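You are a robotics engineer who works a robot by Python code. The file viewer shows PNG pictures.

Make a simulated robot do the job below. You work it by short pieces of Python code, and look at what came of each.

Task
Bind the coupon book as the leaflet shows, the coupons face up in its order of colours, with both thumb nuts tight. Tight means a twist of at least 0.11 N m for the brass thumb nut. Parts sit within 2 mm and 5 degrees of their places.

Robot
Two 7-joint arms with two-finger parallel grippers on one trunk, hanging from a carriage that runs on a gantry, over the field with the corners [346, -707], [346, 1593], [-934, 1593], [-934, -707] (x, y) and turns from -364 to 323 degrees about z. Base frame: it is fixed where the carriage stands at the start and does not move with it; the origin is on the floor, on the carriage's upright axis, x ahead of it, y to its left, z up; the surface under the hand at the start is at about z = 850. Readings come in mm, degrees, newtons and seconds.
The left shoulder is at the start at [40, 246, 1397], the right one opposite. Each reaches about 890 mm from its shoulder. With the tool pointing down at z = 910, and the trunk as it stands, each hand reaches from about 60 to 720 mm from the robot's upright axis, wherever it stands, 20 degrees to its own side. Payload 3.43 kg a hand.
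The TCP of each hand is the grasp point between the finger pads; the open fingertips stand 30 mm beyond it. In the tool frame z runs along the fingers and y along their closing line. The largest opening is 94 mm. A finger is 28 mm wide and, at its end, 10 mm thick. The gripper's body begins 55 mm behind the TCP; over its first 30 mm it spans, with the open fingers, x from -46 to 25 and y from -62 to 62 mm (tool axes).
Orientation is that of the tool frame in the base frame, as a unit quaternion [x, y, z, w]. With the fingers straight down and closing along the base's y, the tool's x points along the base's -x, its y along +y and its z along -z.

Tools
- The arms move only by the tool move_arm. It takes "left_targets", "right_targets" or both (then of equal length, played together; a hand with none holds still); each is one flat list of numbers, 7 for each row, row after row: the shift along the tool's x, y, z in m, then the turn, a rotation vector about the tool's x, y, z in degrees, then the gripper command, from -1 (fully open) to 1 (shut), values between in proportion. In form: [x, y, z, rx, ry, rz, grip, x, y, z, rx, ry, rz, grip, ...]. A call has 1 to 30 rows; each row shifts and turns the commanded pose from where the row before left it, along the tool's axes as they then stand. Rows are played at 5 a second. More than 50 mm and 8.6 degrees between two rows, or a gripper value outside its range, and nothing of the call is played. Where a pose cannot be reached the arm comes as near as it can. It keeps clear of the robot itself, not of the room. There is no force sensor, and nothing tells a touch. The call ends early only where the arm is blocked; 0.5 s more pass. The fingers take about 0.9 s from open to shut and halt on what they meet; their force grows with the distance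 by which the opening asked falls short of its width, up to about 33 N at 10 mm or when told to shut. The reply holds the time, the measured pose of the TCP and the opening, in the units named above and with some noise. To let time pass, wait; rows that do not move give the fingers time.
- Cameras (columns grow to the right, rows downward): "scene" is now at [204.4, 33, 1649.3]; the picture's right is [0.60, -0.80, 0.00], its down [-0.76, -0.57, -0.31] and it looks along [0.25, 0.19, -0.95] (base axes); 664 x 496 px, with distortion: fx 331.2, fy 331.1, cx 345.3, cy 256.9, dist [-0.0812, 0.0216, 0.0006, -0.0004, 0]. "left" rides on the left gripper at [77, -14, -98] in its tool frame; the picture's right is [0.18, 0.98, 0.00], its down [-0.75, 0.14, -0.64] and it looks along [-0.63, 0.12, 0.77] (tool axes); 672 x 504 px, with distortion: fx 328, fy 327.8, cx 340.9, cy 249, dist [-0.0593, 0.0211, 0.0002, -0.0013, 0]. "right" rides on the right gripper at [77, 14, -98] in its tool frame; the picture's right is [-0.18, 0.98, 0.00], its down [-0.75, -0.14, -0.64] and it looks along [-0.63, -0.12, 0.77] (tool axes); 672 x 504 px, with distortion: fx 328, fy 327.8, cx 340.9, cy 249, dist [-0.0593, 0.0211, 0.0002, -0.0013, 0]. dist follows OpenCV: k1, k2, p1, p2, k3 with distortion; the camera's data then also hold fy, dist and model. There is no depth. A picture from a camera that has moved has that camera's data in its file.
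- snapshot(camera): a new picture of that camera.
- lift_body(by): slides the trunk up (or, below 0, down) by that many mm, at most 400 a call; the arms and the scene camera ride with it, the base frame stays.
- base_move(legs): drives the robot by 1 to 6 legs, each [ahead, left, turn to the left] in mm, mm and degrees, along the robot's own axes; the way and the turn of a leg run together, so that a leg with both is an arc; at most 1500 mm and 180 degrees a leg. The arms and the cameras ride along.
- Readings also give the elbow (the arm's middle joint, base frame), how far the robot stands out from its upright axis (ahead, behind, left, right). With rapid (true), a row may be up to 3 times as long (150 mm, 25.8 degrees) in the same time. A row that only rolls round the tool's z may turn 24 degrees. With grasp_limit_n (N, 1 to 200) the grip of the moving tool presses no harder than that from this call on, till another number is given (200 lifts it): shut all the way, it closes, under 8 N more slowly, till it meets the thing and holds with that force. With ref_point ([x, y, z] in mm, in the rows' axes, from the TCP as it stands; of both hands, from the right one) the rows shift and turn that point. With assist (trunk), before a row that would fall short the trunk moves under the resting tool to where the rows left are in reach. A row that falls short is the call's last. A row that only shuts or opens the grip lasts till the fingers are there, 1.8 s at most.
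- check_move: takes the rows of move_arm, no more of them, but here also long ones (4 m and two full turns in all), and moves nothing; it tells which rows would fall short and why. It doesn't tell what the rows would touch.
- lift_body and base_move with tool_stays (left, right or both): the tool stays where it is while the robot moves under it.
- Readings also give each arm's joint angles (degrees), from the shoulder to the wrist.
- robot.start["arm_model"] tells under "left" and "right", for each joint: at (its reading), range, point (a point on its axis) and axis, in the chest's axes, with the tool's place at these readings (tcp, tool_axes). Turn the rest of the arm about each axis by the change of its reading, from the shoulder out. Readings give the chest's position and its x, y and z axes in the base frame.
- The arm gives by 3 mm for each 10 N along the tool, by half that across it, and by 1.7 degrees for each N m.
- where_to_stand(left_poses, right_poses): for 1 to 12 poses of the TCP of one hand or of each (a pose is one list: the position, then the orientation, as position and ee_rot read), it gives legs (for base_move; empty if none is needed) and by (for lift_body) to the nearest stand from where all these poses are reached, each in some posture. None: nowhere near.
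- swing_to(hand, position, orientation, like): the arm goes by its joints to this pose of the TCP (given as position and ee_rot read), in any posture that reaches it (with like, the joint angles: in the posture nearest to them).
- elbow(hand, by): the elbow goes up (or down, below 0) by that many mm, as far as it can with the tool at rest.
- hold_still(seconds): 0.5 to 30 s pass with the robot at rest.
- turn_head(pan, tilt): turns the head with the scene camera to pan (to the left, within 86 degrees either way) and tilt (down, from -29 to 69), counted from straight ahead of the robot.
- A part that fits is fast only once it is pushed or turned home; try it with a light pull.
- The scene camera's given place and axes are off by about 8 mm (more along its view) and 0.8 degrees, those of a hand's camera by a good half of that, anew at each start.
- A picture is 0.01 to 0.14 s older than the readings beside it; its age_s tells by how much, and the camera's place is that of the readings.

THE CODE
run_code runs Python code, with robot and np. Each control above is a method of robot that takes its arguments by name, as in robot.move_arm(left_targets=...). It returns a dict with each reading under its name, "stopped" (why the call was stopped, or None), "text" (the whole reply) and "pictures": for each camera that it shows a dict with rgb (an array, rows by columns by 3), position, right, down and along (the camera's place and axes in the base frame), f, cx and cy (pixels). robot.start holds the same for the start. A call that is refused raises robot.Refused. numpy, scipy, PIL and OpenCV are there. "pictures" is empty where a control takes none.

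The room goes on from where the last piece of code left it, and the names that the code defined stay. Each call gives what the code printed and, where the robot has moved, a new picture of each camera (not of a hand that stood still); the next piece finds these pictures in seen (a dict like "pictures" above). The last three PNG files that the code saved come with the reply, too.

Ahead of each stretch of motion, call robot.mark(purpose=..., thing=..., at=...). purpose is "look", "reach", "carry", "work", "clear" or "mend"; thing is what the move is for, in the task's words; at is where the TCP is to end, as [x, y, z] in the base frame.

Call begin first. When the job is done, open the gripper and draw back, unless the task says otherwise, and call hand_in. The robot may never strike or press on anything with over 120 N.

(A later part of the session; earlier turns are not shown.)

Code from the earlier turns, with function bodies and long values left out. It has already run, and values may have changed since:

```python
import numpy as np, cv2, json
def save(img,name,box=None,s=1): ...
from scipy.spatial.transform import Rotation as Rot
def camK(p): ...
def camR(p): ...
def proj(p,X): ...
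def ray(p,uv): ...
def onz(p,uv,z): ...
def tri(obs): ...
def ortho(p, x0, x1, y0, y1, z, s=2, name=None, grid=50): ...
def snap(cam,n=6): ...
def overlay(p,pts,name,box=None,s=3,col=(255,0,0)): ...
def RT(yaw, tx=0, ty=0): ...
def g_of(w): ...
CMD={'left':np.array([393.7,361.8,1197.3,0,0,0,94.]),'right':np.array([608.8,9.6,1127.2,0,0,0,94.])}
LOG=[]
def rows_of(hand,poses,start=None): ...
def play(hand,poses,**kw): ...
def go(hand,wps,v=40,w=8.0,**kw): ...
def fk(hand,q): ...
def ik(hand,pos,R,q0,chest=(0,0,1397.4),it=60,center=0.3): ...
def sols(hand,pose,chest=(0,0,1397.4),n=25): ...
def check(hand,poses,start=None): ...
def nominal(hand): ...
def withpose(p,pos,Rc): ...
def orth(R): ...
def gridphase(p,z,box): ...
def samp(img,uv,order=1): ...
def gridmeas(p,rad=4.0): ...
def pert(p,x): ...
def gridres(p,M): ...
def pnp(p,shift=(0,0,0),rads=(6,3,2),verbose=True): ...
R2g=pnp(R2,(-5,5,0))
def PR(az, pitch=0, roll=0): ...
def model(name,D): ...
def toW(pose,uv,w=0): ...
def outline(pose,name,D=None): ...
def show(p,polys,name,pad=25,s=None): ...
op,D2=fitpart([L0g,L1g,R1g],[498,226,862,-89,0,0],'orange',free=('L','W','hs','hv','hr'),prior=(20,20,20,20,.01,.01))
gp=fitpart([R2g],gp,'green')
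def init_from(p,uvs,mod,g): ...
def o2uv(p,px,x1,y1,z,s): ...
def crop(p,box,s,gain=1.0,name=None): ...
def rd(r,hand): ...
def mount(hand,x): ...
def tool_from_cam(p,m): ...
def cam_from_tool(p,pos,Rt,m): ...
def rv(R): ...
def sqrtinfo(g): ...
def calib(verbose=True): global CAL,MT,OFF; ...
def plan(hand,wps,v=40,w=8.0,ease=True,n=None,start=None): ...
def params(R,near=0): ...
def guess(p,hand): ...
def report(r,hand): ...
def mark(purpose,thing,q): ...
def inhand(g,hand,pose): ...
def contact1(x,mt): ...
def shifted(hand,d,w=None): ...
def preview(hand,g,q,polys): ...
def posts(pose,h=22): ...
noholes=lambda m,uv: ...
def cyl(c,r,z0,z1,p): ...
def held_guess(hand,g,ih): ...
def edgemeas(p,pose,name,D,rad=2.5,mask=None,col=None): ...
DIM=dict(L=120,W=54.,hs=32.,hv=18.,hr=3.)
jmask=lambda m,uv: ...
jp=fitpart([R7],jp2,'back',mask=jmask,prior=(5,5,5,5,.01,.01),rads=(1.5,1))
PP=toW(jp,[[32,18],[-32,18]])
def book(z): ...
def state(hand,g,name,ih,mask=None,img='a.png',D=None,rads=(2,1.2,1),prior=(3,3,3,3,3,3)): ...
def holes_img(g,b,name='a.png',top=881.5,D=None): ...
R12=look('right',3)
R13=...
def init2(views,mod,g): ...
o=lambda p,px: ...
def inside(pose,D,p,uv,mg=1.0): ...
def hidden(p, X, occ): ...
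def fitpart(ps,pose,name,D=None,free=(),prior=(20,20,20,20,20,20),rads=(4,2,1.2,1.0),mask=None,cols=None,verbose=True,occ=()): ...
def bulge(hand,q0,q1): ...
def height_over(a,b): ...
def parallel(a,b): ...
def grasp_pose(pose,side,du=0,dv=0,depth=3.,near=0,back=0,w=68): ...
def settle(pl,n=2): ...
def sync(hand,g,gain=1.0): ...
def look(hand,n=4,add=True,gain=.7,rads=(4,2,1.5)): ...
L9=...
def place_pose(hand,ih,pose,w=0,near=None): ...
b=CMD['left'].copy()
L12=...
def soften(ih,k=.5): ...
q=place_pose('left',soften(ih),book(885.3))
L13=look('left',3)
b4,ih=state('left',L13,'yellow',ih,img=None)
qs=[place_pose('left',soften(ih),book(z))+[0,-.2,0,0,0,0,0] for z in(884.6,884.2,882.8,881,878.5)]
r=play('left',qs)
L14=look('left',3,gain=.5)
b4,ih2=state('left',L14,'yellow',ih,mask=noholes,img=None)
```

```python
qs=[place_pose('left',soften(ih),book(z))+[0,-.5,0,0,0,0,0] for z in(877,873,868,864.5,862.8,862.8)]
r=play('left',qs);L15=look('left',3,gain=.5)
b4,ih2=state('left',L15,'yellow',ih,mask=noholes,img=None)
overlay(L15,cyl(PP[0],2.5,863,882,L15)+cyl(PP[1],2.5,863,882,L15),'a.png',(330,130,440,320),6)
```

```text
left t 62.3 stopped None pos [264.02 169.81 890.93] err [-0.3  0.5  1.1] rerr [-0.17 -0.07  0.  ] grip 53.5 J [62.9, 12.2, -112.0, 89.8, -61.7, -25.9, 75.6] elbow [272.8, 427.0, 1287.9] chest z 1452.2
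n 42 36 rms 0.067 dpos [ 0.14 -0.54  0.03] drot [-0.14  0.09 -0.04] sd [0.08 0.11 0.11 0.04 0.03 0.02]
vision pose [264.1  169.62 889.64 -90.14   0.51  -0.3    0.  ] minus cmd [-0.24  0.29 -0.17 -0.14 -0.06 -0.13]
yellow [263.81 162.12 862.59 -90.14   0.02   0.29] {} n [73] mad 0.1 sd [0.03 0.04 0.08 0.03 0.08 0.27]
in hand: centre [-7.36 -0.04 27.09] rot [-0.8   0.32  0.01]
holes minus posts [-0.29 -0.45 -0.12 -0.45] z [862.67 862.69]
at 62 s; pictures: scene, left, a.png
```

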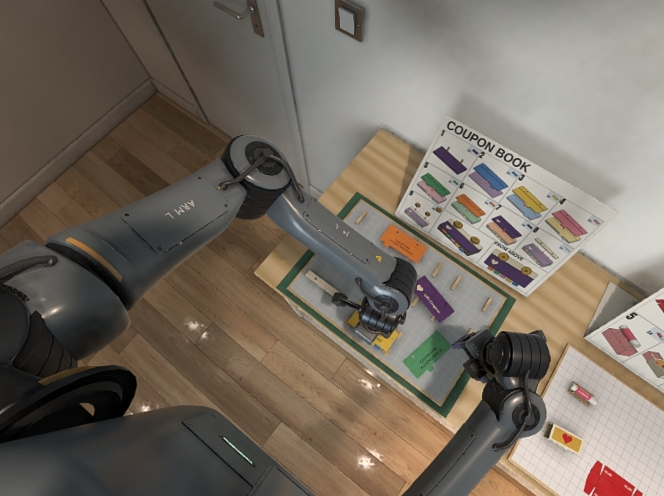

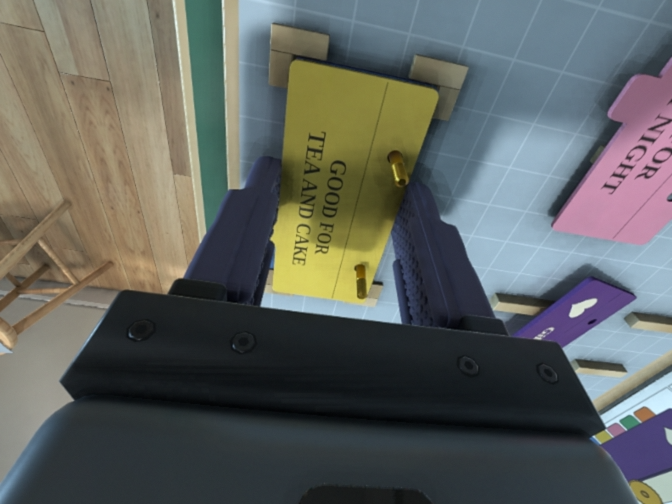

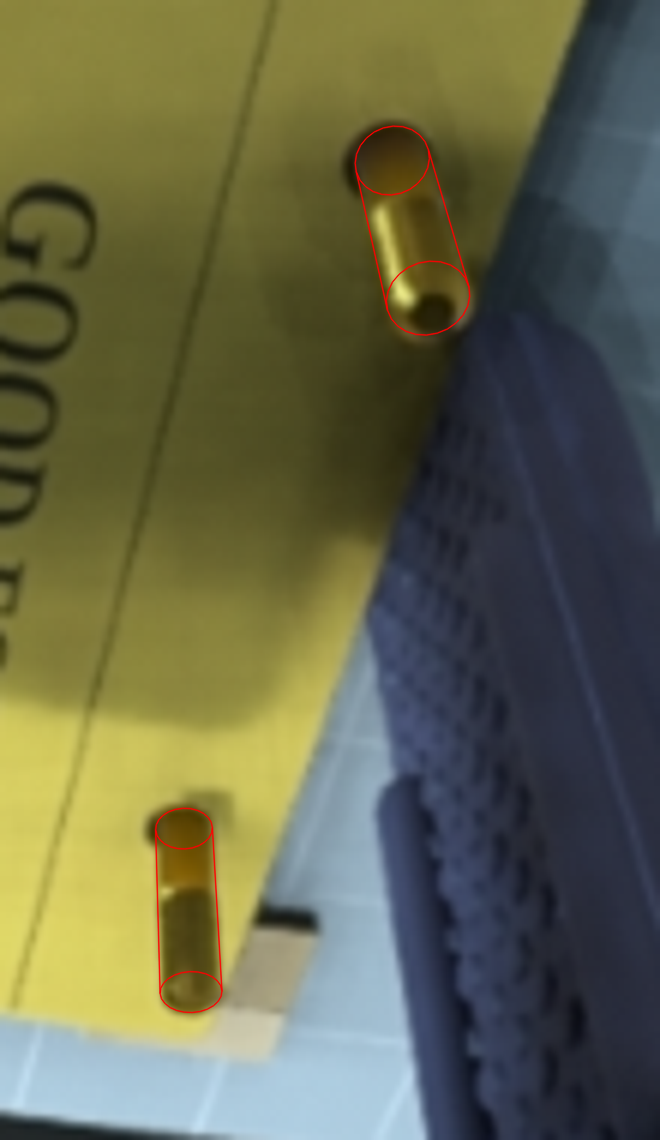

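```python
pk=fitpart([L12,L13,L14,L15],[392.3,233.8,864,-89.8,0,0],'pink',rads=(3,2,1.2),prior=(3,3,1,3,.1,.1))
mark('clear','yellow coupon',CMD['left']+[0,0,35,0,0,0,0])
a=CMD['left']+[0,0,0,0,0,0,0];b=a.copy();b[6]=76
r=play('left',[b])
mark('reach','pink coupon',grasp_pose(pk,-1,dv=-4.5,near=-90))
g1=grasp_pose(pk,-1,dv=-4.5,near=-90,depth=2.6,back=10,w=76);print(g1)
pl=plan('left',[b+[0,0,20,0,0,0,0],b+[6,3,36,0,0,0,0],g1+[-14,-8,20,0,0,0,0],g1],v=24,w=8.2)
res=check('left',pl)
if 'every row' in res['text']:
    r=play('left',settle(pl,1));L16=look('left',4,gain=.5)
    p2=fitpart([L16],pk,'pink',rads=(3,2,1.2),prior=(3,3,3,3,.1,.1));inhand(L16,'left',p2)
    yb=fitpart([L16],book(861.6),'yellow',rads=(3,2,1.2),prior=(3,3,3,3,1,1),mask=noholes)
```

```text
pink [392.26 234.25 863.74 -89.56  -0.08   0.09] {} n [51, 48, 44, 26] mad 0.09 sd [0.14 0.08 0.17 0.09 0.1  0.07]
left t 63.1 stopped None pos [264.02 169.91 890.93] err [-0.2  0.4  1.2] rerr [-0.14 -0.01 -0.07] grip 76.2 J [62.9, 12.2, -112.0, 89.8, -61.7, -25.9, 75.6] elbow [272.8, 427.0, 1287.9] chest z 1452.2
[387.71 234.27 901.14 -89.56  -0.09  -0.08  76.  ]
every row is in reach
left t 65.8 stopped None pos [388.02 233.51 902.33] err [ 0.3 -0.8  1.2] rerr [0.09 0.08 0.12] grip 76.2 J [69.2, 16.3, -110.9, 76.0, -59.3, -13.2, 59.7] elbow [287.2, 451.8, 1316.2] chest z 1450.6
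n 64 60 rms 0.117 dpos [-1.65 -0.05 -0.37] drot [-0.17 -0.04 -0.07] sd [0.08 0.08 0.03 0.03 0.02 0.01]
vision pose [387.54 232.8  902.77 -89.66  -0.01  -0.08  76.  ] minus cmd [-0.17 -1.47  1.64 -0.11  0.07 -0.01]
pink [392.1  234.17 863.75 -89.66  -0.1    0.05] {} n [102] mad 0.13 sd [0.02 0.03 0.07 0.03 0.06 0.1 ]
in hand: centre [ 1.4   4.56 39.02] rot [-0.04 -0.02 -0.01]
yellow [263.98 162.25 862.3  -89.89  -0.27   0.2 ] {} n [47] mad 0.04 sd [0.3  0.28 0.39 0.09 0.1  0.2 ]
at 66 s; pictures: scene, left
```

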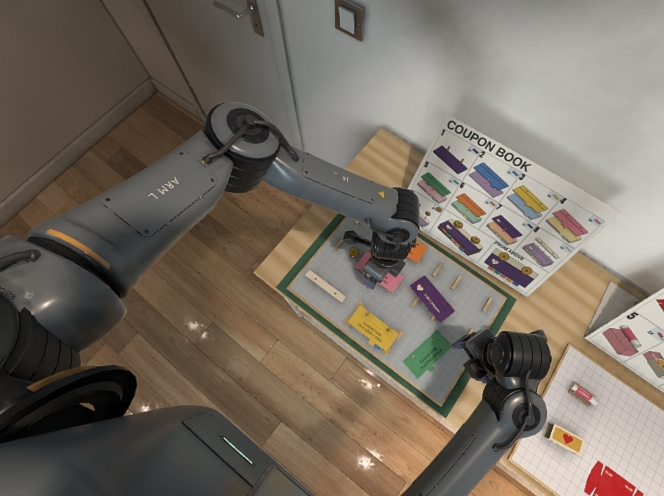

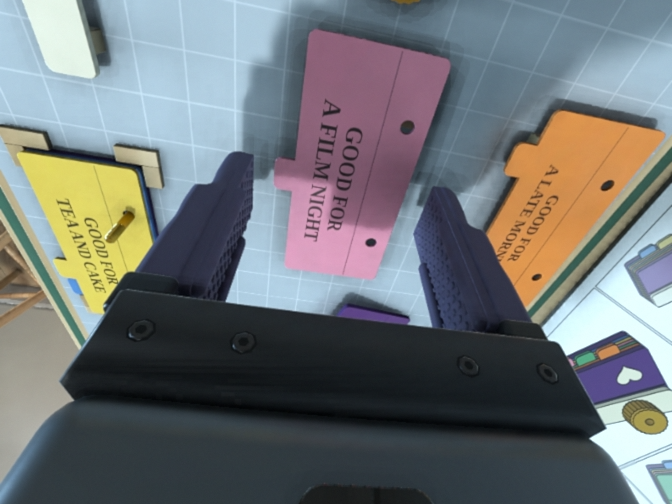

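```python
PP[:,1]-=.4;jp[1]-=.4
def descend_grip(hand,name,pose,side,du,dv,depth,w,D=None,lo=2.0,hi=3.7,expect=54,N=10):
    q=grasp_pose(pose,side,du=du,dv=dv,near=CMD[hand][3],depth=depth,w=w)
    r=play(hand,settle(plan(hand,[q],v=6),1));g=look(hand,3,gain=.5)
    x=fitpart([g],pose,name,D,rads=(2,1.2),prior=(1,1,.15,1,.15,.15));ih=inhand(g,hand,x)
    d=30-ih[0][2];b=CMD[hand].copy();b[6]=0;rows=[b]
    if not lo<d<hi:
        a=shifted(hand,[0,0,depth-d]);b=a.copy();b[6]=0;rows=[a,a,b];ih[0][2]=30-depth
    r=play(hand,rows,grasp_limit_n=N)
    assert expect-2.5<r[hand+'_grip_width']<expect+1,'grip width'
    return g,x,ih
L17,p4,ih=descend_grip('left','pink',p2,-1,0,-4.5,2.7,76,expect=63)
q=place_pose('left',ih,book(888.5),near=-90);mark('carry','pink coupon',q-[0,0,24,0,0,0,0])
pl=plan('left',[shifted('left',[0,0,-16]),CMD['left']+[-30,-17,31,0,0,0,0],q+[10,6,6,0,0,0,0],q],v=24,w=8.2)
res=check('left',list(pl)+[q-[0,0,25,0,0,0,0]])
if 'every row' in res['text']:
    r=play('left',settle(pl,1));L18=look('left',4,gain=.5)
    b4,ih=state('left',L18,'pink',ih,img=None)
```

```text
left t 66.7 stopped None pos [388.32 234.51 890.83] err [ 0.7  0.3 -0.2] rerr [0.05 0.1  0.02] grip 76.2 J [67.9, 15.6, -111.4, 73.7, -58.0, -13.0, 58.3] elbow [283.8, 449.8, 1315.9] chest z 1450.6
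n 51 47 rms 0.09 dpos [ 0.36 -0.27 -0.27] drot [-0.21 -0.02 -0.05] sd [0.07 0.06 0.03 0.02 0.02 0.01]
vision pose [387.84 233.73 890.   -89.68   0.04  -0.11  76.  ] minus cmd [ 0.27 -0.46 -1.05 -0.02  0.09 -0.01]
pink [392.07 234.18 863.83 -89.64  -0.14   0.08] {} n [101] mad 0.13 sd [0.02 0.03 0.06 0.03 0.06 0.12]
in hand: centre [ 0.48  4.25 26.17] rot [-0.12 -0.03 -0.04]
left t 68.7 stopped None pos [387.52 234.41 892.03] err [-0.2  0.4  0.4] rerr [0.   0.11 0.01] grip 62.7 J [68.0, 15.7, -111.3, 73.9, -58.1, -13.1, 58.4] elbow [284.2, 449.4, 1313.5] chest z 1450.6
every row is in reach
left t 71.0 stopped None pos [258.82 159.71 916.73] err [-1.  -1.9  0.9] rerr [-0.28 -0.03 -0.51] grip 62.7 J [65.5, 11.4, -110.9, 94.1, -65.7, -25.9, 81.6] elbow [280.0, 421.3, 1305.0] chest z 1452.8
n 82 74 rms 0.058 dpos [ 0.24 -0.68  0.56] drot [-0.19 -0.01 -0.06] sd [0.06 0.07 0.08 0.02 0.02 0.01]
vision pose [259.97 160.21 917.31 -89.64  -0.02  -0.01   0.  ] minus cmd [ 0.15 -1.41  1.5   0.38 -0.14 -0.04]
pink [264.47 160.46 890.34 -89.59  -0.07   0.72] {} n [101] mad 0.14 sd [0.02 0.03 0.09 0.03 0.07 0.2 ]
in hand: centre [ 0.22  4.49 26.97] rot [-0.69 -0.06 -0.05]
holes minus posts [ 0.68 -1.53  0.24 -1.53] z [890.6  890.53]
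at 71 s; pictures: scene, left
```

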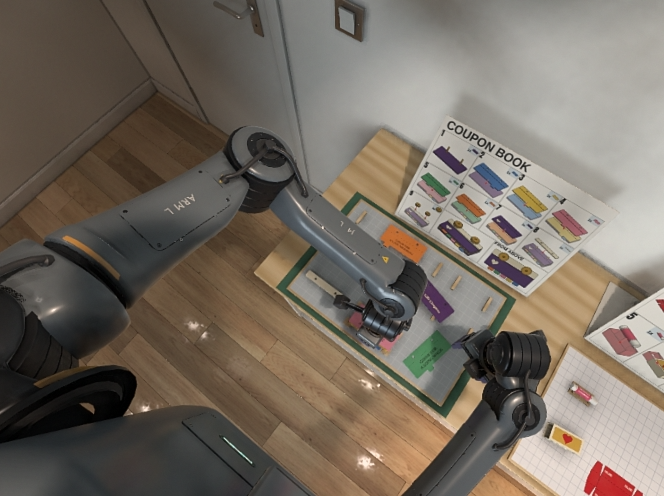

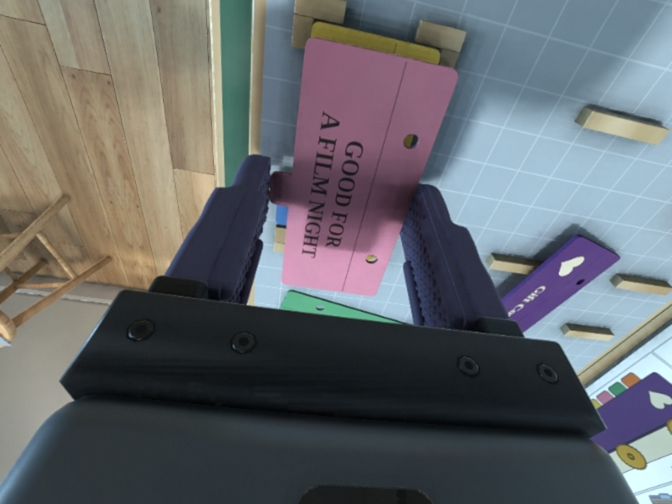

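```python
def align(hand,name,ih,z,D=None,tol=.95,dv=0,tries=3):
    for k in range(tries):
        tgt=book(z);tgt[0]+=dv
        q=place_pose(hand,soften(ih),tgt)
        r=play(hand,settle(plan(hand,[q],v=4,ease=False),1));g=look(hand,3,gain=.6)
        b,ih=state(hand,g,name,ih,img=None,D=D)
        H=toW(b,[[32,(D or DIM)['hv']],[-32,(D or DIM)['hv']]]);e=np.linalg.norm((H-PP)[:,:2],axis=1).max()
        if e<tol: return True,g,b,ih
        z-=.2
    return False,g,b,ih
def thread(hand,name,ih,z0,z1,D=None,dv=0):
    def P_(z):
        t=book(z);t[0]+=dv;return place_pose(hand,soften(ih),t)
    r=play(hand,[P_(z) for z in(z0-.6,z0-2,z0-4,z0-6.5)]);g=look(hand,3,gain=.5)
    b,ih2=state(hand,g,name,ih,mask=noholes,img=None,D=D);holes_img(g,b,top=882,D=D)
    return g,b,ih2
ok,L19,b4,ih=align('left','pink',ih,885.2)
if ok: L20,b4,ih2=thread('left','pink',ih,885,0)
```

```text
left t 71.8 stopped None pos [260.62 161.51 911.53] err [ 0.9 -0.4 -0.7] rerr [-0.1   0.18  0.12] grip 62.7 J [65.0, 11.0, -111.3, 92.7, -65.3, -25.5, 80.3] elbow [279.4, 418.9, 1296.9] chest z 1452.8
n 68 62 rms 0.059 dpos [ 0.54 -0.94 -0.94] drot [-0.04  0.05 -0.04] sd [0.06 0.07 0.08 0.03 0.01 0.01]
vision pose [260.47 160.46 911.21 -90.19   0.31   0.37   0.  ] minus cmd [ 0.79 -1.4  -0.98 -0.15 -0.03  0.31]
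pink [264.81 160.84 884.23 -90.18   0.32   0.19] {} n [98] mad 0.13 sd [0.02 0.03 0.09 0.03 0.07 0.2 ]
in hand: centre [ 0.21  4.49 26.96] rot [-0.5  -0.06 -0.01]
holes minus posts [ 0.69 -1.34  0.91 -1.34] z [884.11 884.46]
left t 72.6 stopped None pos [261.42 162.81 912.33] err [1.8 0.9 0.3] rerr [-0.09 -0.06 -0.16] grip 62.7 J [65.0, 11.6, -111.1, 93.3, -64.9, -25.5, 80.2] elbow [281.0, 425.2, 1297.2] chest z 1452.8
n 69 63 rms 0.052 dpos [ 0.77 -0.54  0.33] drot [-0.14  0.07  0.03] sd [0.06 0.07 0.08 0.02 0.01 0.01]
vision pose [259.95 162.16 911.86 -89.89   0.4   -0.08   0.  ] minus cmd [ 0.31  0.29 -0.12  0.11  0.15 -0.13]
pink [264.25 162.38 884.89 -89.87  -0.13   0.14] {} n [101] mad 0.13 sd [0.02 0.03 0.08 0.03 0.07 0.2 ]
in hand: centre [ 0.24  4.49 26.94] rot [-0.54 -0.06 -0.02]
holes minus posts [0.3  0.3  0.17 0.3 ] z [885.01 884.86]
left t 73.6 stopped None pos [259.12 163.71 905.13] err [-0.5  1.9 -0.3] rerr [ 0.13 -0.14 -0.17] grip 62.7 J [64.3, 11.6, -111.6, 92.3, -64.0, -25.8, 79.3] elbow [274.8, 424.2, 1292.8] chest z 1452.8
n 70 64 rms 0.084 dpos [-0.23  0.21 -1.41] drot [-0.21  0.04  0.01] sd [0.06 0.08 0.07 0.03 0.02 0.01]
vision pose [259.09 163.01 904.14 -89.86   0.4   -0.08   0.  ] minus cmd [-0.56  1.17 -1.32  0.15  0.13 -0.14]
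pink [263.4  163.24 877.39 -89.89  -0.17  -0.37] {} n [70] mad 0.09 sd [0.03 0.03 0.09 0.04 0.08 0.26]
in hand: centre [ 0.25  4.5  26.72] rot [-0.03 -0.09  0.04]
holes minus posts [-0.56  1.15 -0.66  1.15] z [877.37 877.17]
at 74 s; pictures: scene, left, a.png
```

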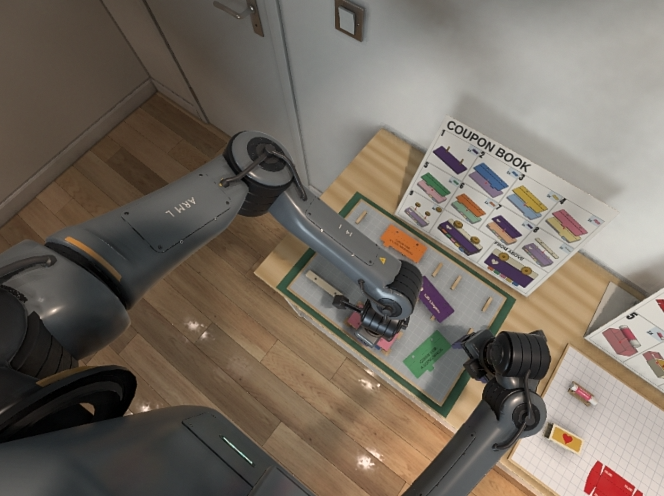

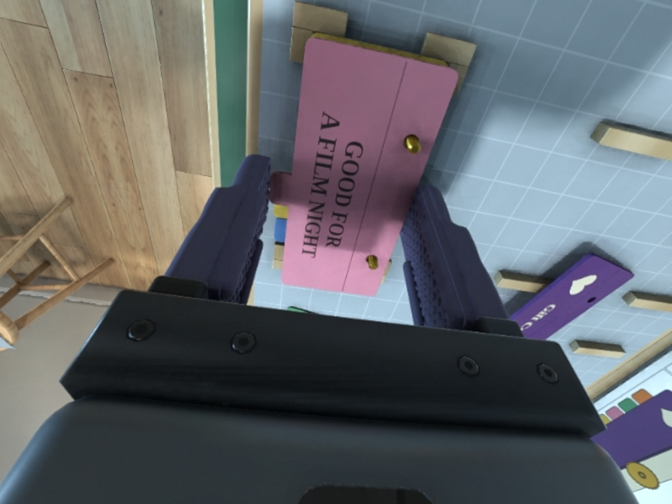

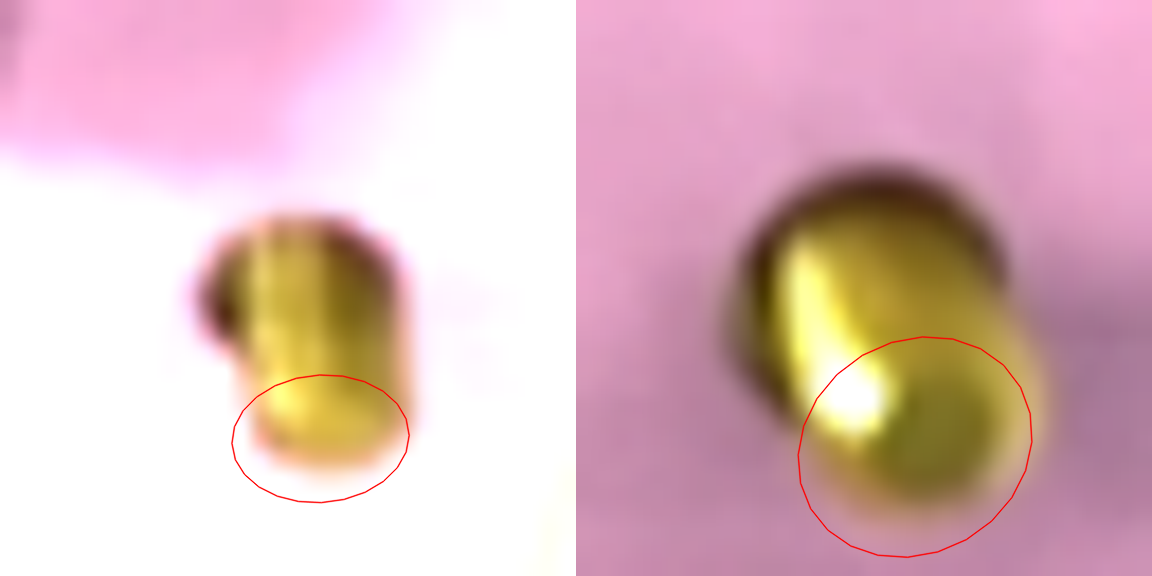

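```python
def lower(hand,name,ih,zs,D=None,dv=0,dy=0):
    def P_(z):
        t=book(z);t[0]+=dv;t[1]+=dy;return place_pose(hand,soften(ih),t)
    r=play(hand,[P_(z) for z in zs]);g=look(hand,3,gain=.5)
    b,ih2=state(hand,g,name,ih,mask=noholes,img=None,D=D);return g,b
L21,b4=lower('left','pink',ih,(875,870,866.5,864.8,864.8),dy=.2)
gp=fitpart([R2g,R13],gp,'green',rads=(2,1.2),prior=(3,3,3,3,.1,.1))
op=fitpart([L9,L16,L17,R12],op,'orange',rads=(2,1.2),prior=(3,3,3,3,.1,.1))
```

```text
left t 74.8 stopped None pos [258.92 162.91 892.13] err [-0.7  0.9  0.4] rerr [ 0.13 -0.14 -0.17] grip 62.7 J [63.2, 11.0, -112.1, 90.1, -62.5, -26.0, 77.6] elbow [276.2, 421.2, 1286.4] chest z 1452.8
n 52 47 rms 0.051 dpos [ 0.36 -0.61 -0.43] drot [-0.07  0.11  0.01] sd [0.07 0.07 0.08 0.03 0.02 0.01]
vision pose [259.65 161.85 892.34 -89.88   0.4   -0.1    0.  ] minus cmd [-0.   -0.2   0.57  0.12  0.13 -0.16]
pink [263.93 162.06 865.42 -89.9    0.04  -0.13] {} n [70] mad 0.08 sd [0.03 0.03 0.09 0.03 0.08 0.25]
in hand: centre [ 0.25  4.47 26.88] rot [-0.27  0.14  0.02]
holes minus posts [-0.03 -0.03 -0.13 -0.03] z [865.36 865.4 ]
green [294.29  17.24 856.24 -12.98  -0.4    0.11] {} n [96, 100] mad 0.17 sd [0.04 0.03 0.07 0.05 0.06 0.1 ]
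orange [497.44 227.26 863.87 -88.53  -0.14   0.11] {} n [82, 77, 74, 68] mad 0.15 sd [0.05 0.02 0.05 0.04 0.04 0.04]
at 75 s; pictures: scene, left
```

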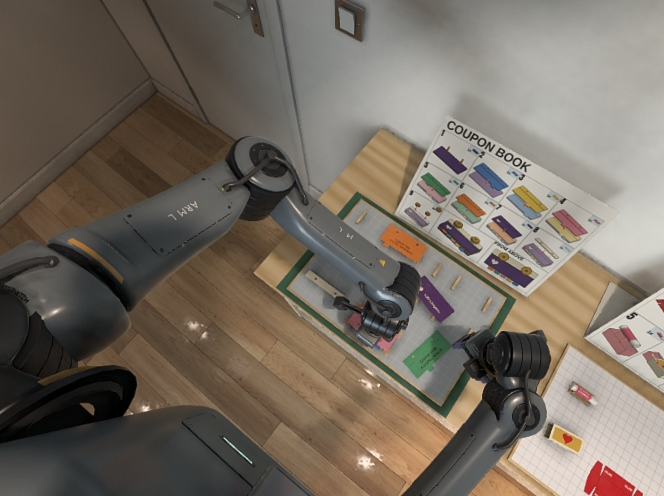

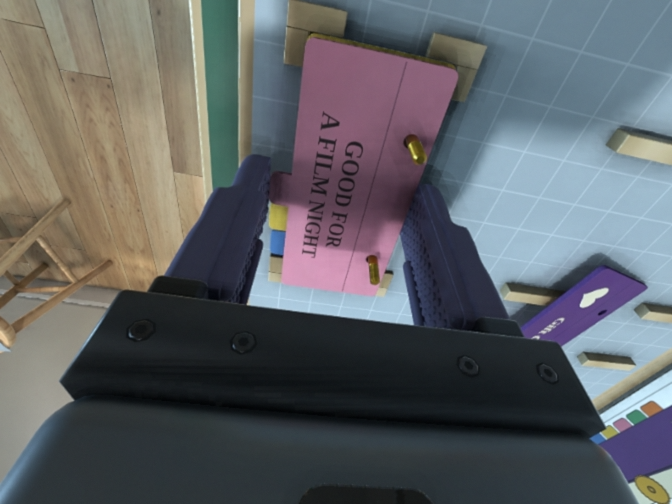

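```python
def play2(pl_l,pl_r,**kw):
    n=max(len(pl_l),len(pl_r))
    pl_l=np.vstack([pl_l]+[pl_l[-1:]]*(n-len(pl_l)));pl_r=np.vstack([[CMD['right']]]*(n-len(pl_r))+[pl_r])
    args=dict(left_targets=[float(a) for a in rows_of('left',pl_l).ravel()],right_targets=[float(a) for a in rows_of('right',pl_r).ravel()])
    res=robot.check_move(**args);print(res['text']);assert 'every row' in res['text']
    r=robot.move_arm(**args,**kw)
    CMD['left']=pl_l[-1].copy();CMD['right']=pl_r[-1].copy();LOG.append(('both',None,r));report(r,'left');report(r,'right');return r
mark('clear','pink coupon',CMD['left']+[0,0,35,0,0,0,0])
a=CMD['left']+[0,0,-.5,0,0,0,0];b=a.copy();b[6]=76
r=play('left',[a,b])
gp=np.r_[gp[:2],856,gp[3],0,0];op=np.r_[op[:4],0,0]
mark('reach','green coupon',grasp_pose(gp,1,du=7.5,near=167))
gl=grasp_pose(op,-1,near=-90,depth=2.7,back=14,w=70);gr=grasp_pose(gp,1,du=7.5,near=167,depth=2,back=8,w=68)
pl_l=settle(plan('left',[b+[0,0,20,0,0,0,0],b+[8,3,36,0,0,0,0],np.r_[gl[:6]+[-20,-5,22,0,0,0],70],gl],v=30),1)
pl_r=settle(plan('right',[gr+[2,-6,25,0,0,0,0],gr],v=25),1)
print(len(pl_l),len(pl_r))
r=play2(pl_l,pl_r)
L22=look('left',3,gain=.5);R14=look('right',4,gain=.5)
g2=fitpart([R14],gp,'green',rads=(2,1.2),prior=(3,3,3,3,.1,.1));inhand(R14,'right',g2)
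o2=fitpart([L22],op,'orange',rads=(2,1.2),prior=(3,3,3,3,.1,.1));inhand(L22,'left',o2);
```

```text
left t 75.6 stopped None pos [258.72 162.71 892.13] err [-0.9  0.8  0.6] rerr [-0.34  0.35 -0.03] grip 76.6 J [63.2, 10.7, -112.2, 90.1, -62.7, -26.5, 78.0] elbow [277.3, 421.1, 1288.9] chest z 1452.8
12 7
every row is in reach
left t 78.2 stopped None pos [497.92 228.81 907.93] err [0.5 1.6 2.8] rerr [-0.32 -0.   -0.07] grip 70.6 J [68.8, 1.0, -111.3, 38.4, -59.9, 2.5, 43.3] elbow [288.8, 362.6, 1319.3] chest z 1453.2
right t 78.2 stopped None pos [302.22  14.41 891.93] err [ 0.6 -1.1 -0.1] rerr [-0.47 -0.06 -0.24] grip 68.5 J [-5.1, 0.9, -12.3, 95.8, -37.9, -91.1, -116.6] elbow [-18.4, -107.0, 1111.2] chest z 1453.2
n 85 80 rms 0.08 dpos [ 0.41  0.61 -0.15] drot [-0.08 -0.02 -0.05] sd [0.07 0.05 0.07 0.02 0.02 0.01]
vision pose [497.73 228.49 907.75 -88.47  -0.21  -0.09  70.  ] minus cmd [ 0.3   1.23  2.58  0.06 -0.21 -0.09]
n 87 87 rms 0.101 dpos [-0.09  0.45  0.15] drot [0.03 0.08 0.05] sd [0.06 0.04 0.04 0.01 0.02 0.01]
vision pose [302.56  13.88 891.15 167.15  -0.46  -0.06  68.  ] minus cmd [ 0.96 -1.67 -0.85  0.13 -0.46 -0.06]
green [294.18  17.35 855.89 -13.18  -0.04   0.04] {} n [100] mad 0.16 sd [0.05 0.03 0.11 0.04 0.07 0.1 ]
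in hand: centre [-8.9  -1.8  35.25] rot [0.5  0.1  0.34]
orange [497.28 227.29 863.93 -88.53  -0.14   0.  ] {} n [101] mad 0.15 sd [0.03 0.03 0.09 0.04 0.08 0.09]
in hand: centre [-1.12 -0.64 43.82] rot [ 0.21 -0.05  0.06]
at 78 s; pictures: scene, right, left
```

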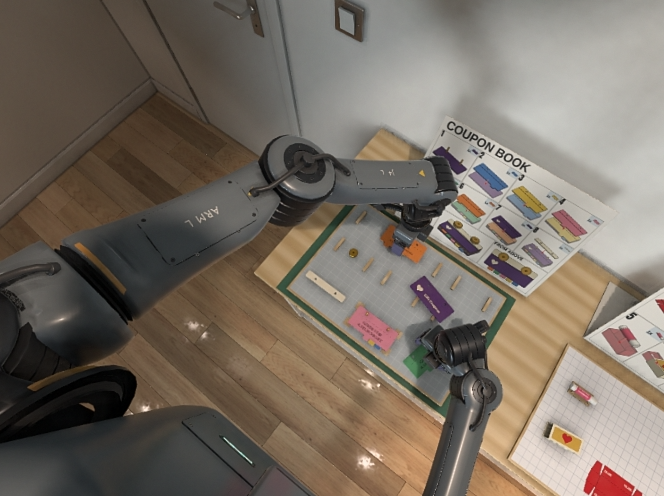

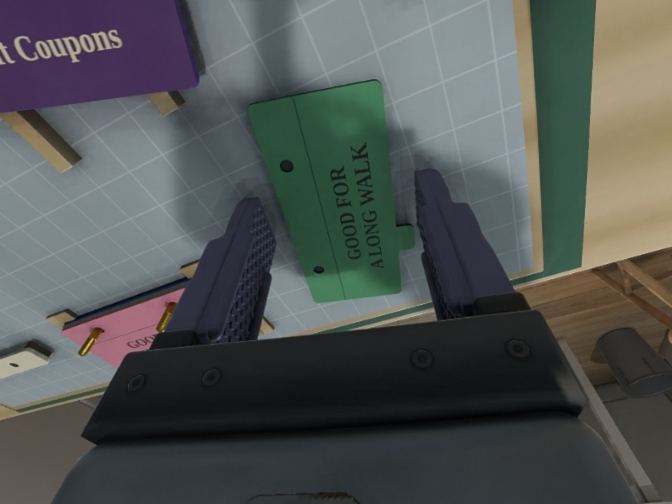

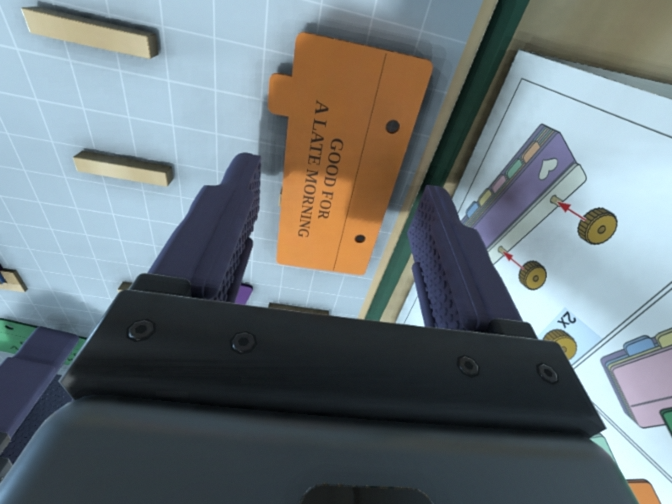

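```python
g2=np.r_[g2[:2],856,g2[3],0,0]
q=grasp_pose(g2,1,du=7.5,near=167,depth=2.3,w=68)
r=play('right',settle(plan('right',[q],v=4),1));R15=look('right',3,gain=0)
x=fitpart([R15],g2,'green',rads=(2,1.2),prior=(1,1,.15,1,.15,.15));ih=inhand(R15,'right',x)
def tips(g,hand,w):
    pos,R=tool_from_cam(g,MT[hand]);return (np.array([[a,b*w/2,30] for b in(-1,1) for a in(-14,14)])@R.T+pos)[:,2]
print(tips(R15,'right',68))
```

```text
right t 79.2 stopped None pos [302.32  13.81 885.03] err [ 0.8 -1.8  1.3] rerr [-0.09  0.24 -0.1 ] grip 68.2 J [-5.1, 1.9, -13.3, 94.9, -37.4, -89.2, -115.7] elbow [-18.4, -114.3, 1111.4] chest z 1453.2
n 78 76 rms 0.066 dpos [-0.85 -0.22  0.26] drot [ 0.12  0.06 -0.09] sd [0.06 0.03 0.04 0.01 0.03 0.01]
vision pose [301.73  14.2  884.04 166.79  -0.     0.27  68.  ] minus cmd [ 0.24 -1.44  0.34 -0.02 -0.    0.27]
green [294.11  17.39 855.65 -13.16   0.1    0.14] {} n [102] mad 0.15 sd [0.04 0.03 0.09 0.04 0.07 0.16]
in hand: centre [-8.28 -1.37 28.35] rot [ 0.14 -0.37 -0.04]
[853.97 854.1  853.97 854.11]
at 79 s; pictures: scene, right
```

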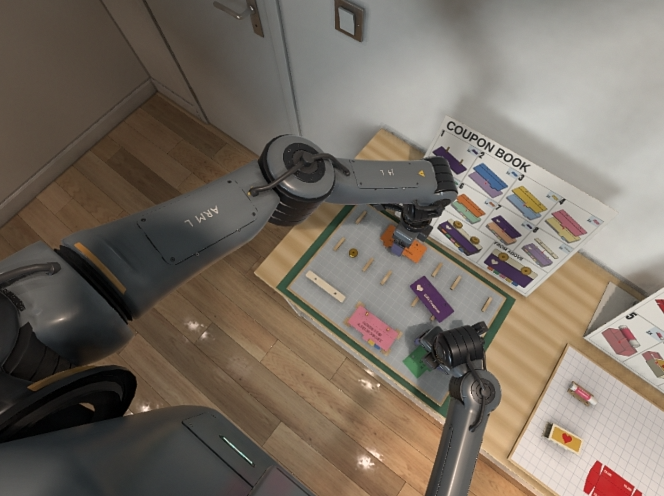

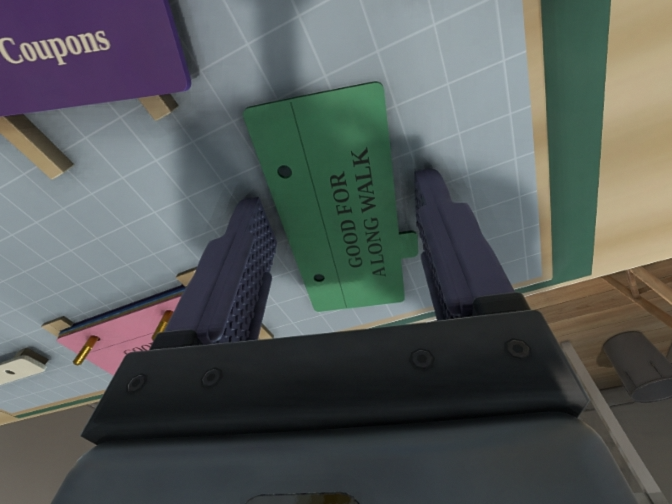

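```python
b=CMD['right'].copy();b[6]=0
r=play('right',[b],grasp_limit_n=10)
if 52<r['right_grip_width']<55:
    mark('carry','green coupon',[264,155,894])
    r=play('right',plan('right',[shifted('right',[0,0,-14])],v=7));R16=look('right',3,gain=.5)
    ih[0][1]=0
    x,ih=state('right',R16,'green',ih)
```

```text
right t 80.8 stopped None pos [302.32  16.91 883.93] err [0.8 1.3 0.2] rerr [ 0.04  0.34 -0.44] grip 53.4 J [-5.1, 1.9, -13.4, 95.0, -37.6, -89.1, -115.7] elbow [-17.6, -110.6, 1114.0] chest z 1453.2
right t 82.0 stopped None pos [301.32  15.01 896.53] err [-0.2 -0.6 -1.2] rerr [ 0.03  0.23 -0.33] grip 53.4 J [-5.8, 0.3, -11.6, 97.1, -38.5, -91.6, -116.6] elbow [-23.0, -103.1, 1111.4] chest z 1453.2
n 90 90 rms 0.101 dpos [-1.61 -0.02 -0.39] drot [ 0.02  0.13 -0.04] sd [0.07 0.04 0.04 0.01 0.03 0.01]
vision pose [301.36  14.91 896.74 167.1    0.05   0.24   0.  ] minus cmd [-0.13 -0.73 -0.96  0.29  0.05  0.24]
green [294.02  16.68 868.67 -13.19   0.02   0.4 ] {} n [97] mad 0.15 sd [0.04 0.03 0.1  0.03 0.07 0.21]
in hand: centre [-7.67 -0.07 28.03] rot [ 0.35 -0.26  0.3 ]
holes minus posts [  47.26 -103.22  -15.03 -152.61] z [868.79 868.81]
at 82 s; pictures: scene, right, a.png
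```

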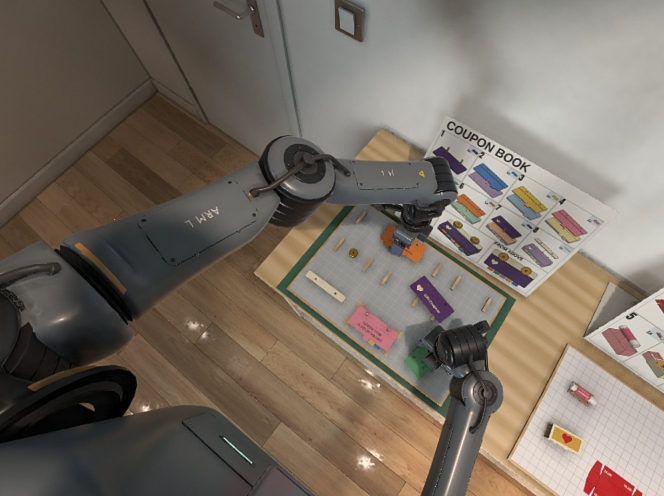

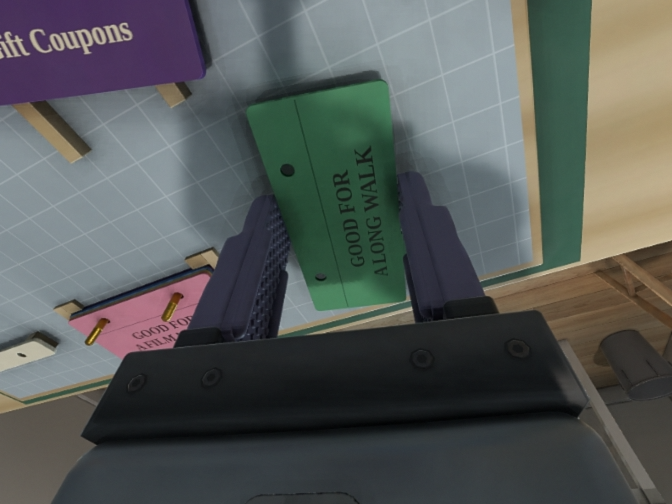

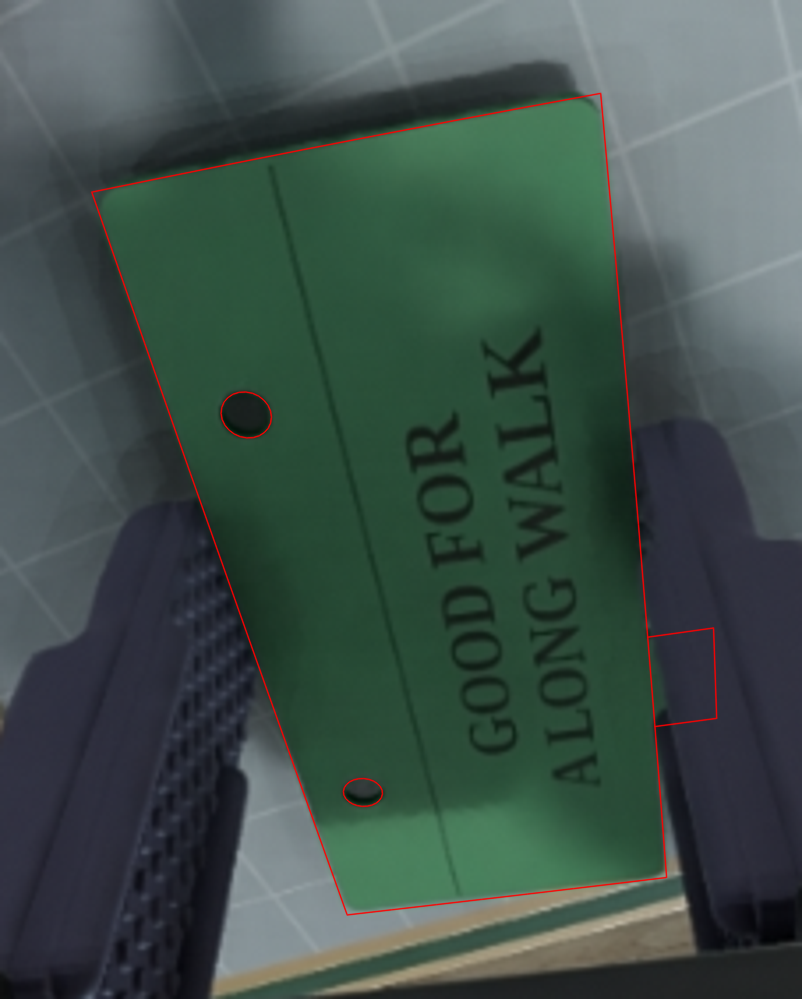

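```python
jp[1]+=.15;PP[:,1]+=.15
q=place_pose('right',soften(ih),book(888.5),near=90)
pl=plan('right',[[298,35,920,155,0,0,0],q+[3,-14,6,5,0,0,0],q],v=26,w=8.2)
res=check('right',list(pl)+[q-[0,0,23,0,0,0,0]])
if 'every row' in res['text']:
    r=play('right',settle(pl,1));R17=look('right',3,gain=.5)
    b4,ih=state('right',R17,'green',ih,img=None)
    ok,R18,b4,ih=align('right','green',ih,885.2)
    if ok: R19,b4,ih2=thread('right','green',ih,885,0)
```

```text
every row is in reach
right t 84.8 stopped None pos [263.42 155.31 918.13] err [-0.7  0.6  1.6] rerr [-0.07  0.31 -0.26] grip 53.4 J [-0.3, 0.2, -42.1, 95.0, -1.3, -95.2, -46.8] elbow [0.8, -88.4, 1115.4] chest z 1453.2
n 82 76 rms 0.081 dpos [-0.15  0.32 -0.13] drot [ 0.05 -0.04  0.09] sd [0.06 0.08 0.09 0.02 0.02 0.01]
vision pose [263.28 155.21 917.86  90.57  -0.31   0.5    0.  ] minus cmd [-0.79  0.49  1.29  0.26 -0.13  0.24]
green [263.14 162.46 890.04 -89.63  -0.26  -0.28] {} n [96] mad 0.17 sd [0.03 0.05 0.1  0.03 0.08 0.19]
in hand: centre [-7.48 -0.08 27.75] rot [ 0.03 -0.24  0.2 ]
holes minus posts [-0.67  0.3  -1.07  0.3 ] z [890.1  889.81]
right t 85.5 stopped None pos [266.22 155.61 911.83] err [ 2.3  0.7 -1.2] rerr [-0.07  0.01 -0.11] grip 53.4 J [-0.2, 0.3, -42.0, 94.3, -1.2, -94.0, -46.6] elbow [0.8, -88.4, 1115.4] chest z 1453.2
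n 81 75 rms 0.085 dpos [-1.03 -0.26 -0.84] drot [-0.07  0.05  0.01] sd [0.06 0.08 0.09 0.02 0.02 0.01]
vision pose [265.27 155.25 913.33  90.17   0.07   0.2    0.  ] minus cmd [ 1.31  0.36  0.35 -0.04  0.08 -0.04]
green [265.36 162.63 885.52 -90.     0.06   0.11] {} n [98] mad 0.21 sd [0.03 0.06 0.1  0.04 0.08 0.2 ]
in hand: centre [-7.47 -0.08 27.79] rot [ 0.04 -0.25  0.17]
holes minus posts [1.34 0.36 1.35 0.36] z [885.53 885.59]
right t 85.9 stopped None pos [264.72 153.91 913.13] err [ 0.7 -1.   0.3] rerr [-0.06 -0.01 -0.14] grip 53.4 J [-0.4, 0.4, -42.0, 94.5, -1.2, -94.0, -46.6] elbow [2.2, -89.1, 1115.5] chest z 1453.2
n 80 75 rms 0.095 dpos [-0.18  1.07 -0.42] drot [ 0.06 -0.14  0.04] sd [0.06 0.08 0.09 0.02 0.02 0.01]
vision pose [264.2  154.63 913.1   90.19   0.07   0.17   0.  ] minus cmd [ 0.23 -0.29  0.28  0.01  0.1  -0.08]
green [264.29 162.01 885.29 -89.97   0.08   0.1 ] {} n [98] mad 0.2 sd [0.03 0.06 0.1  0.03 0.08 0.2 ]
in hand: centre [-7.47 -0.08 27.79] rot [ 0.03 -0.25  0.16]
holes minus posts [ 0.29 -0.25  0.27 -0.25] z [885.28 885.37]
right t 87.2 stopped None pos [263.92 154.61 905.53] err [-0.  -0.3 -0.8] rerr [ 0.01 -0.09 -0.15] grip 53.4 J [-0.4, 0.5, -42.1, 93.3, -1.2, -92.8, -46.5] elbow [3.4, -88.7, 1115.6] chest z 1453.2
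n 80 73 rms 0.06 dpos [-0.81 -1.2  -0.11] drot [ 0.03 -0.06 -0.04] sd [0.05 0.07 0.08 0.02 0.02 0.01]
vision pose [264.01 154.68 905.53  90.2    0.1    0.16   0.  ] minus cmd [ 0.05 -0.24 -0.79  0.02  0.11 -0.09]
green [264.11 162.1  877.74 -89.95   0.11   0.07] {} n [69] mad 0.16 sd [0.03 0.06 0.13 0.04 0.09 0.21]
in hand: centre [-7.5  -0.07 27.77] rot [-0.02 -0.27  0.15]
holes minus posts [ 0.12 -0.16  0.08 -0.16] z [877.7  877.82]
at 87 s; pictures: scene, right, a.png
```

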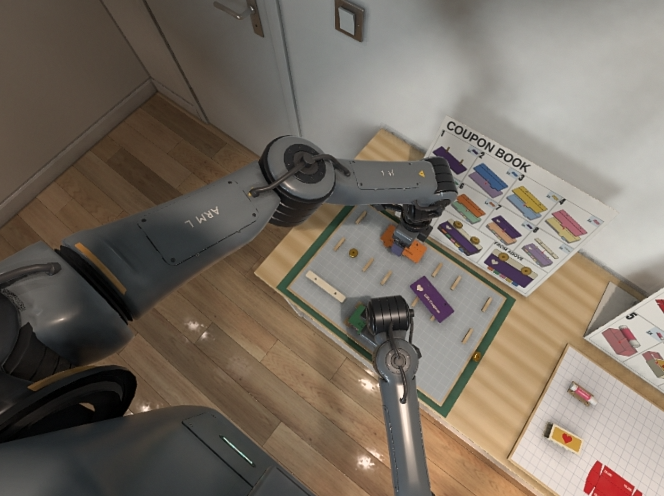

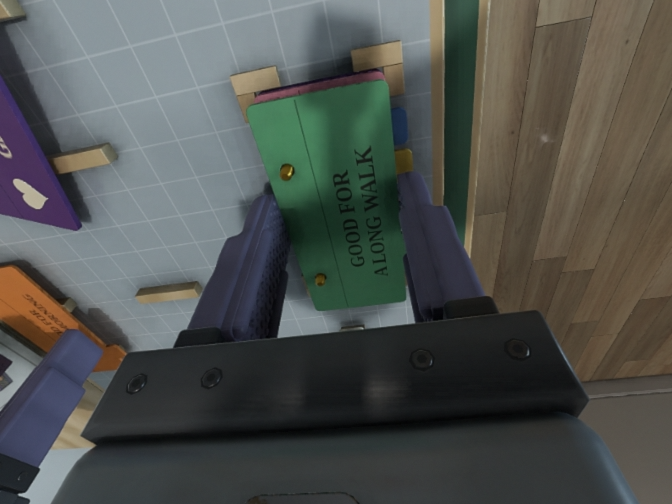

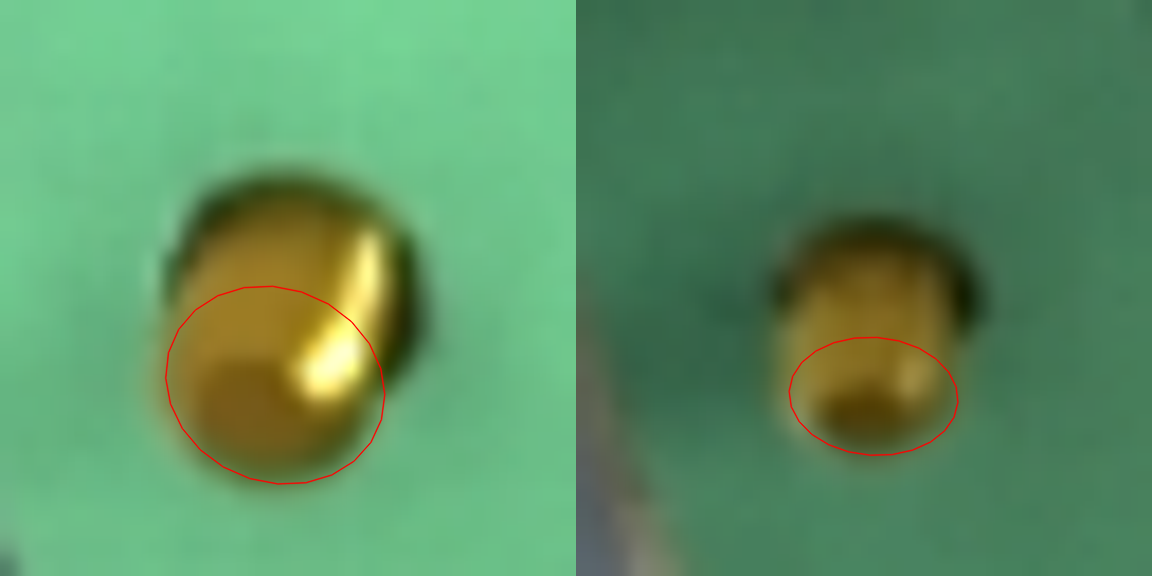

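```python
R20,b4=lower('right','green',ih,(875.5,871,868,866.6,866.6),dy=.1)
```

```text
right t 88.2 stopped None pos [264.32 155.41 893.43] err [ 0.4  0.4 -1. ] rerr [ 0.1  -0.01 -0.15] grip 53.3 J [-0.2, 0.4, -42.1, 91.3, -1.3, -91.0, -46.5] elbow [2.5, -92.4, 1116.8] chest z 1453.1
n 71 65 rms 0.049 dpos [ 0.38 -0.24 -1.61] drot [ 0.1  -0.01 -0.03] sd [0.04 0.06 0.07 0.02 0.02 0.01]
vision pose [264.66 154.59 894.19  90.19   0.07   0.19   0.  ] minus cmd [ 0.7  -0.43 -0.23  0.01  0.09 -0.06]
green [264.63 162.23 867.97 -89.93   0.35   4.67] {} n [69] mad 0.1 sd [0.03 0.05 0.1  0.04 0.07 0.22]
in hand: centre [-7.73  0.04 26.19] rot [ 4.6  -0.53  0.15]
holes minus posts [ 0.59 -0.03  0.53 -0.03] z [869.24 869.63]
at 88 s; pictures: scene, right
```

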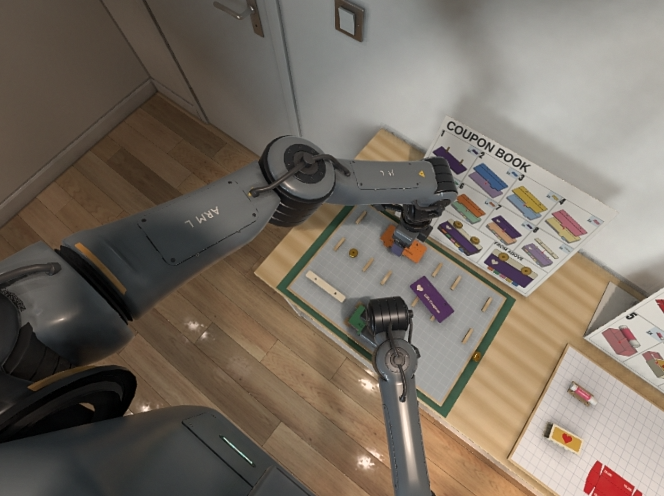

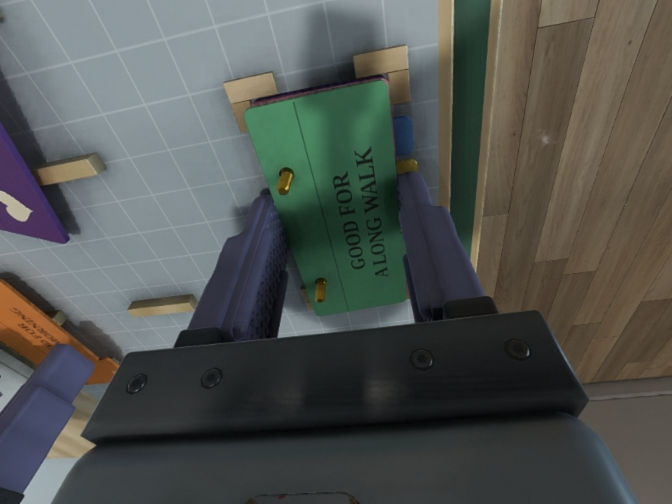

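```python
x=fitpart([R14,R15,R16],book(863.6),'pink',rads=(4,3,2,1.2),prior=(3,3,3,3,3,8),mask=lambda m,uv:m[4]==2 or uv[0]>200-(uv[1]-280)*.45 or uv[1]>345)
g=dict(R16);g['rgb']=np.clip(R16['rgb']*1.5,0,255).astype(np.uint8)
overlay(g,outline(book(863.6),'pink')+cyl(PP[0],2.5,863.6,882,R16)+cyl(PP[1],2.5,863.6,882,R16),'a.png',(40,240,230,370),7)
crop(R15,(30,250,220,380),7,1.6,'b.png')
crop(R20,(215,40,425,330),4,1.5,'c.png')
```

```text
pink [263.84 162.01 864.2  -89.77   0.04  -0.63] {} n [26, 20, 30] mad 0.04 sd [0.47 2.   1.39 0.73 1.07 2.78]
at 88 s; pictures: a.png, b.png, c.png
```

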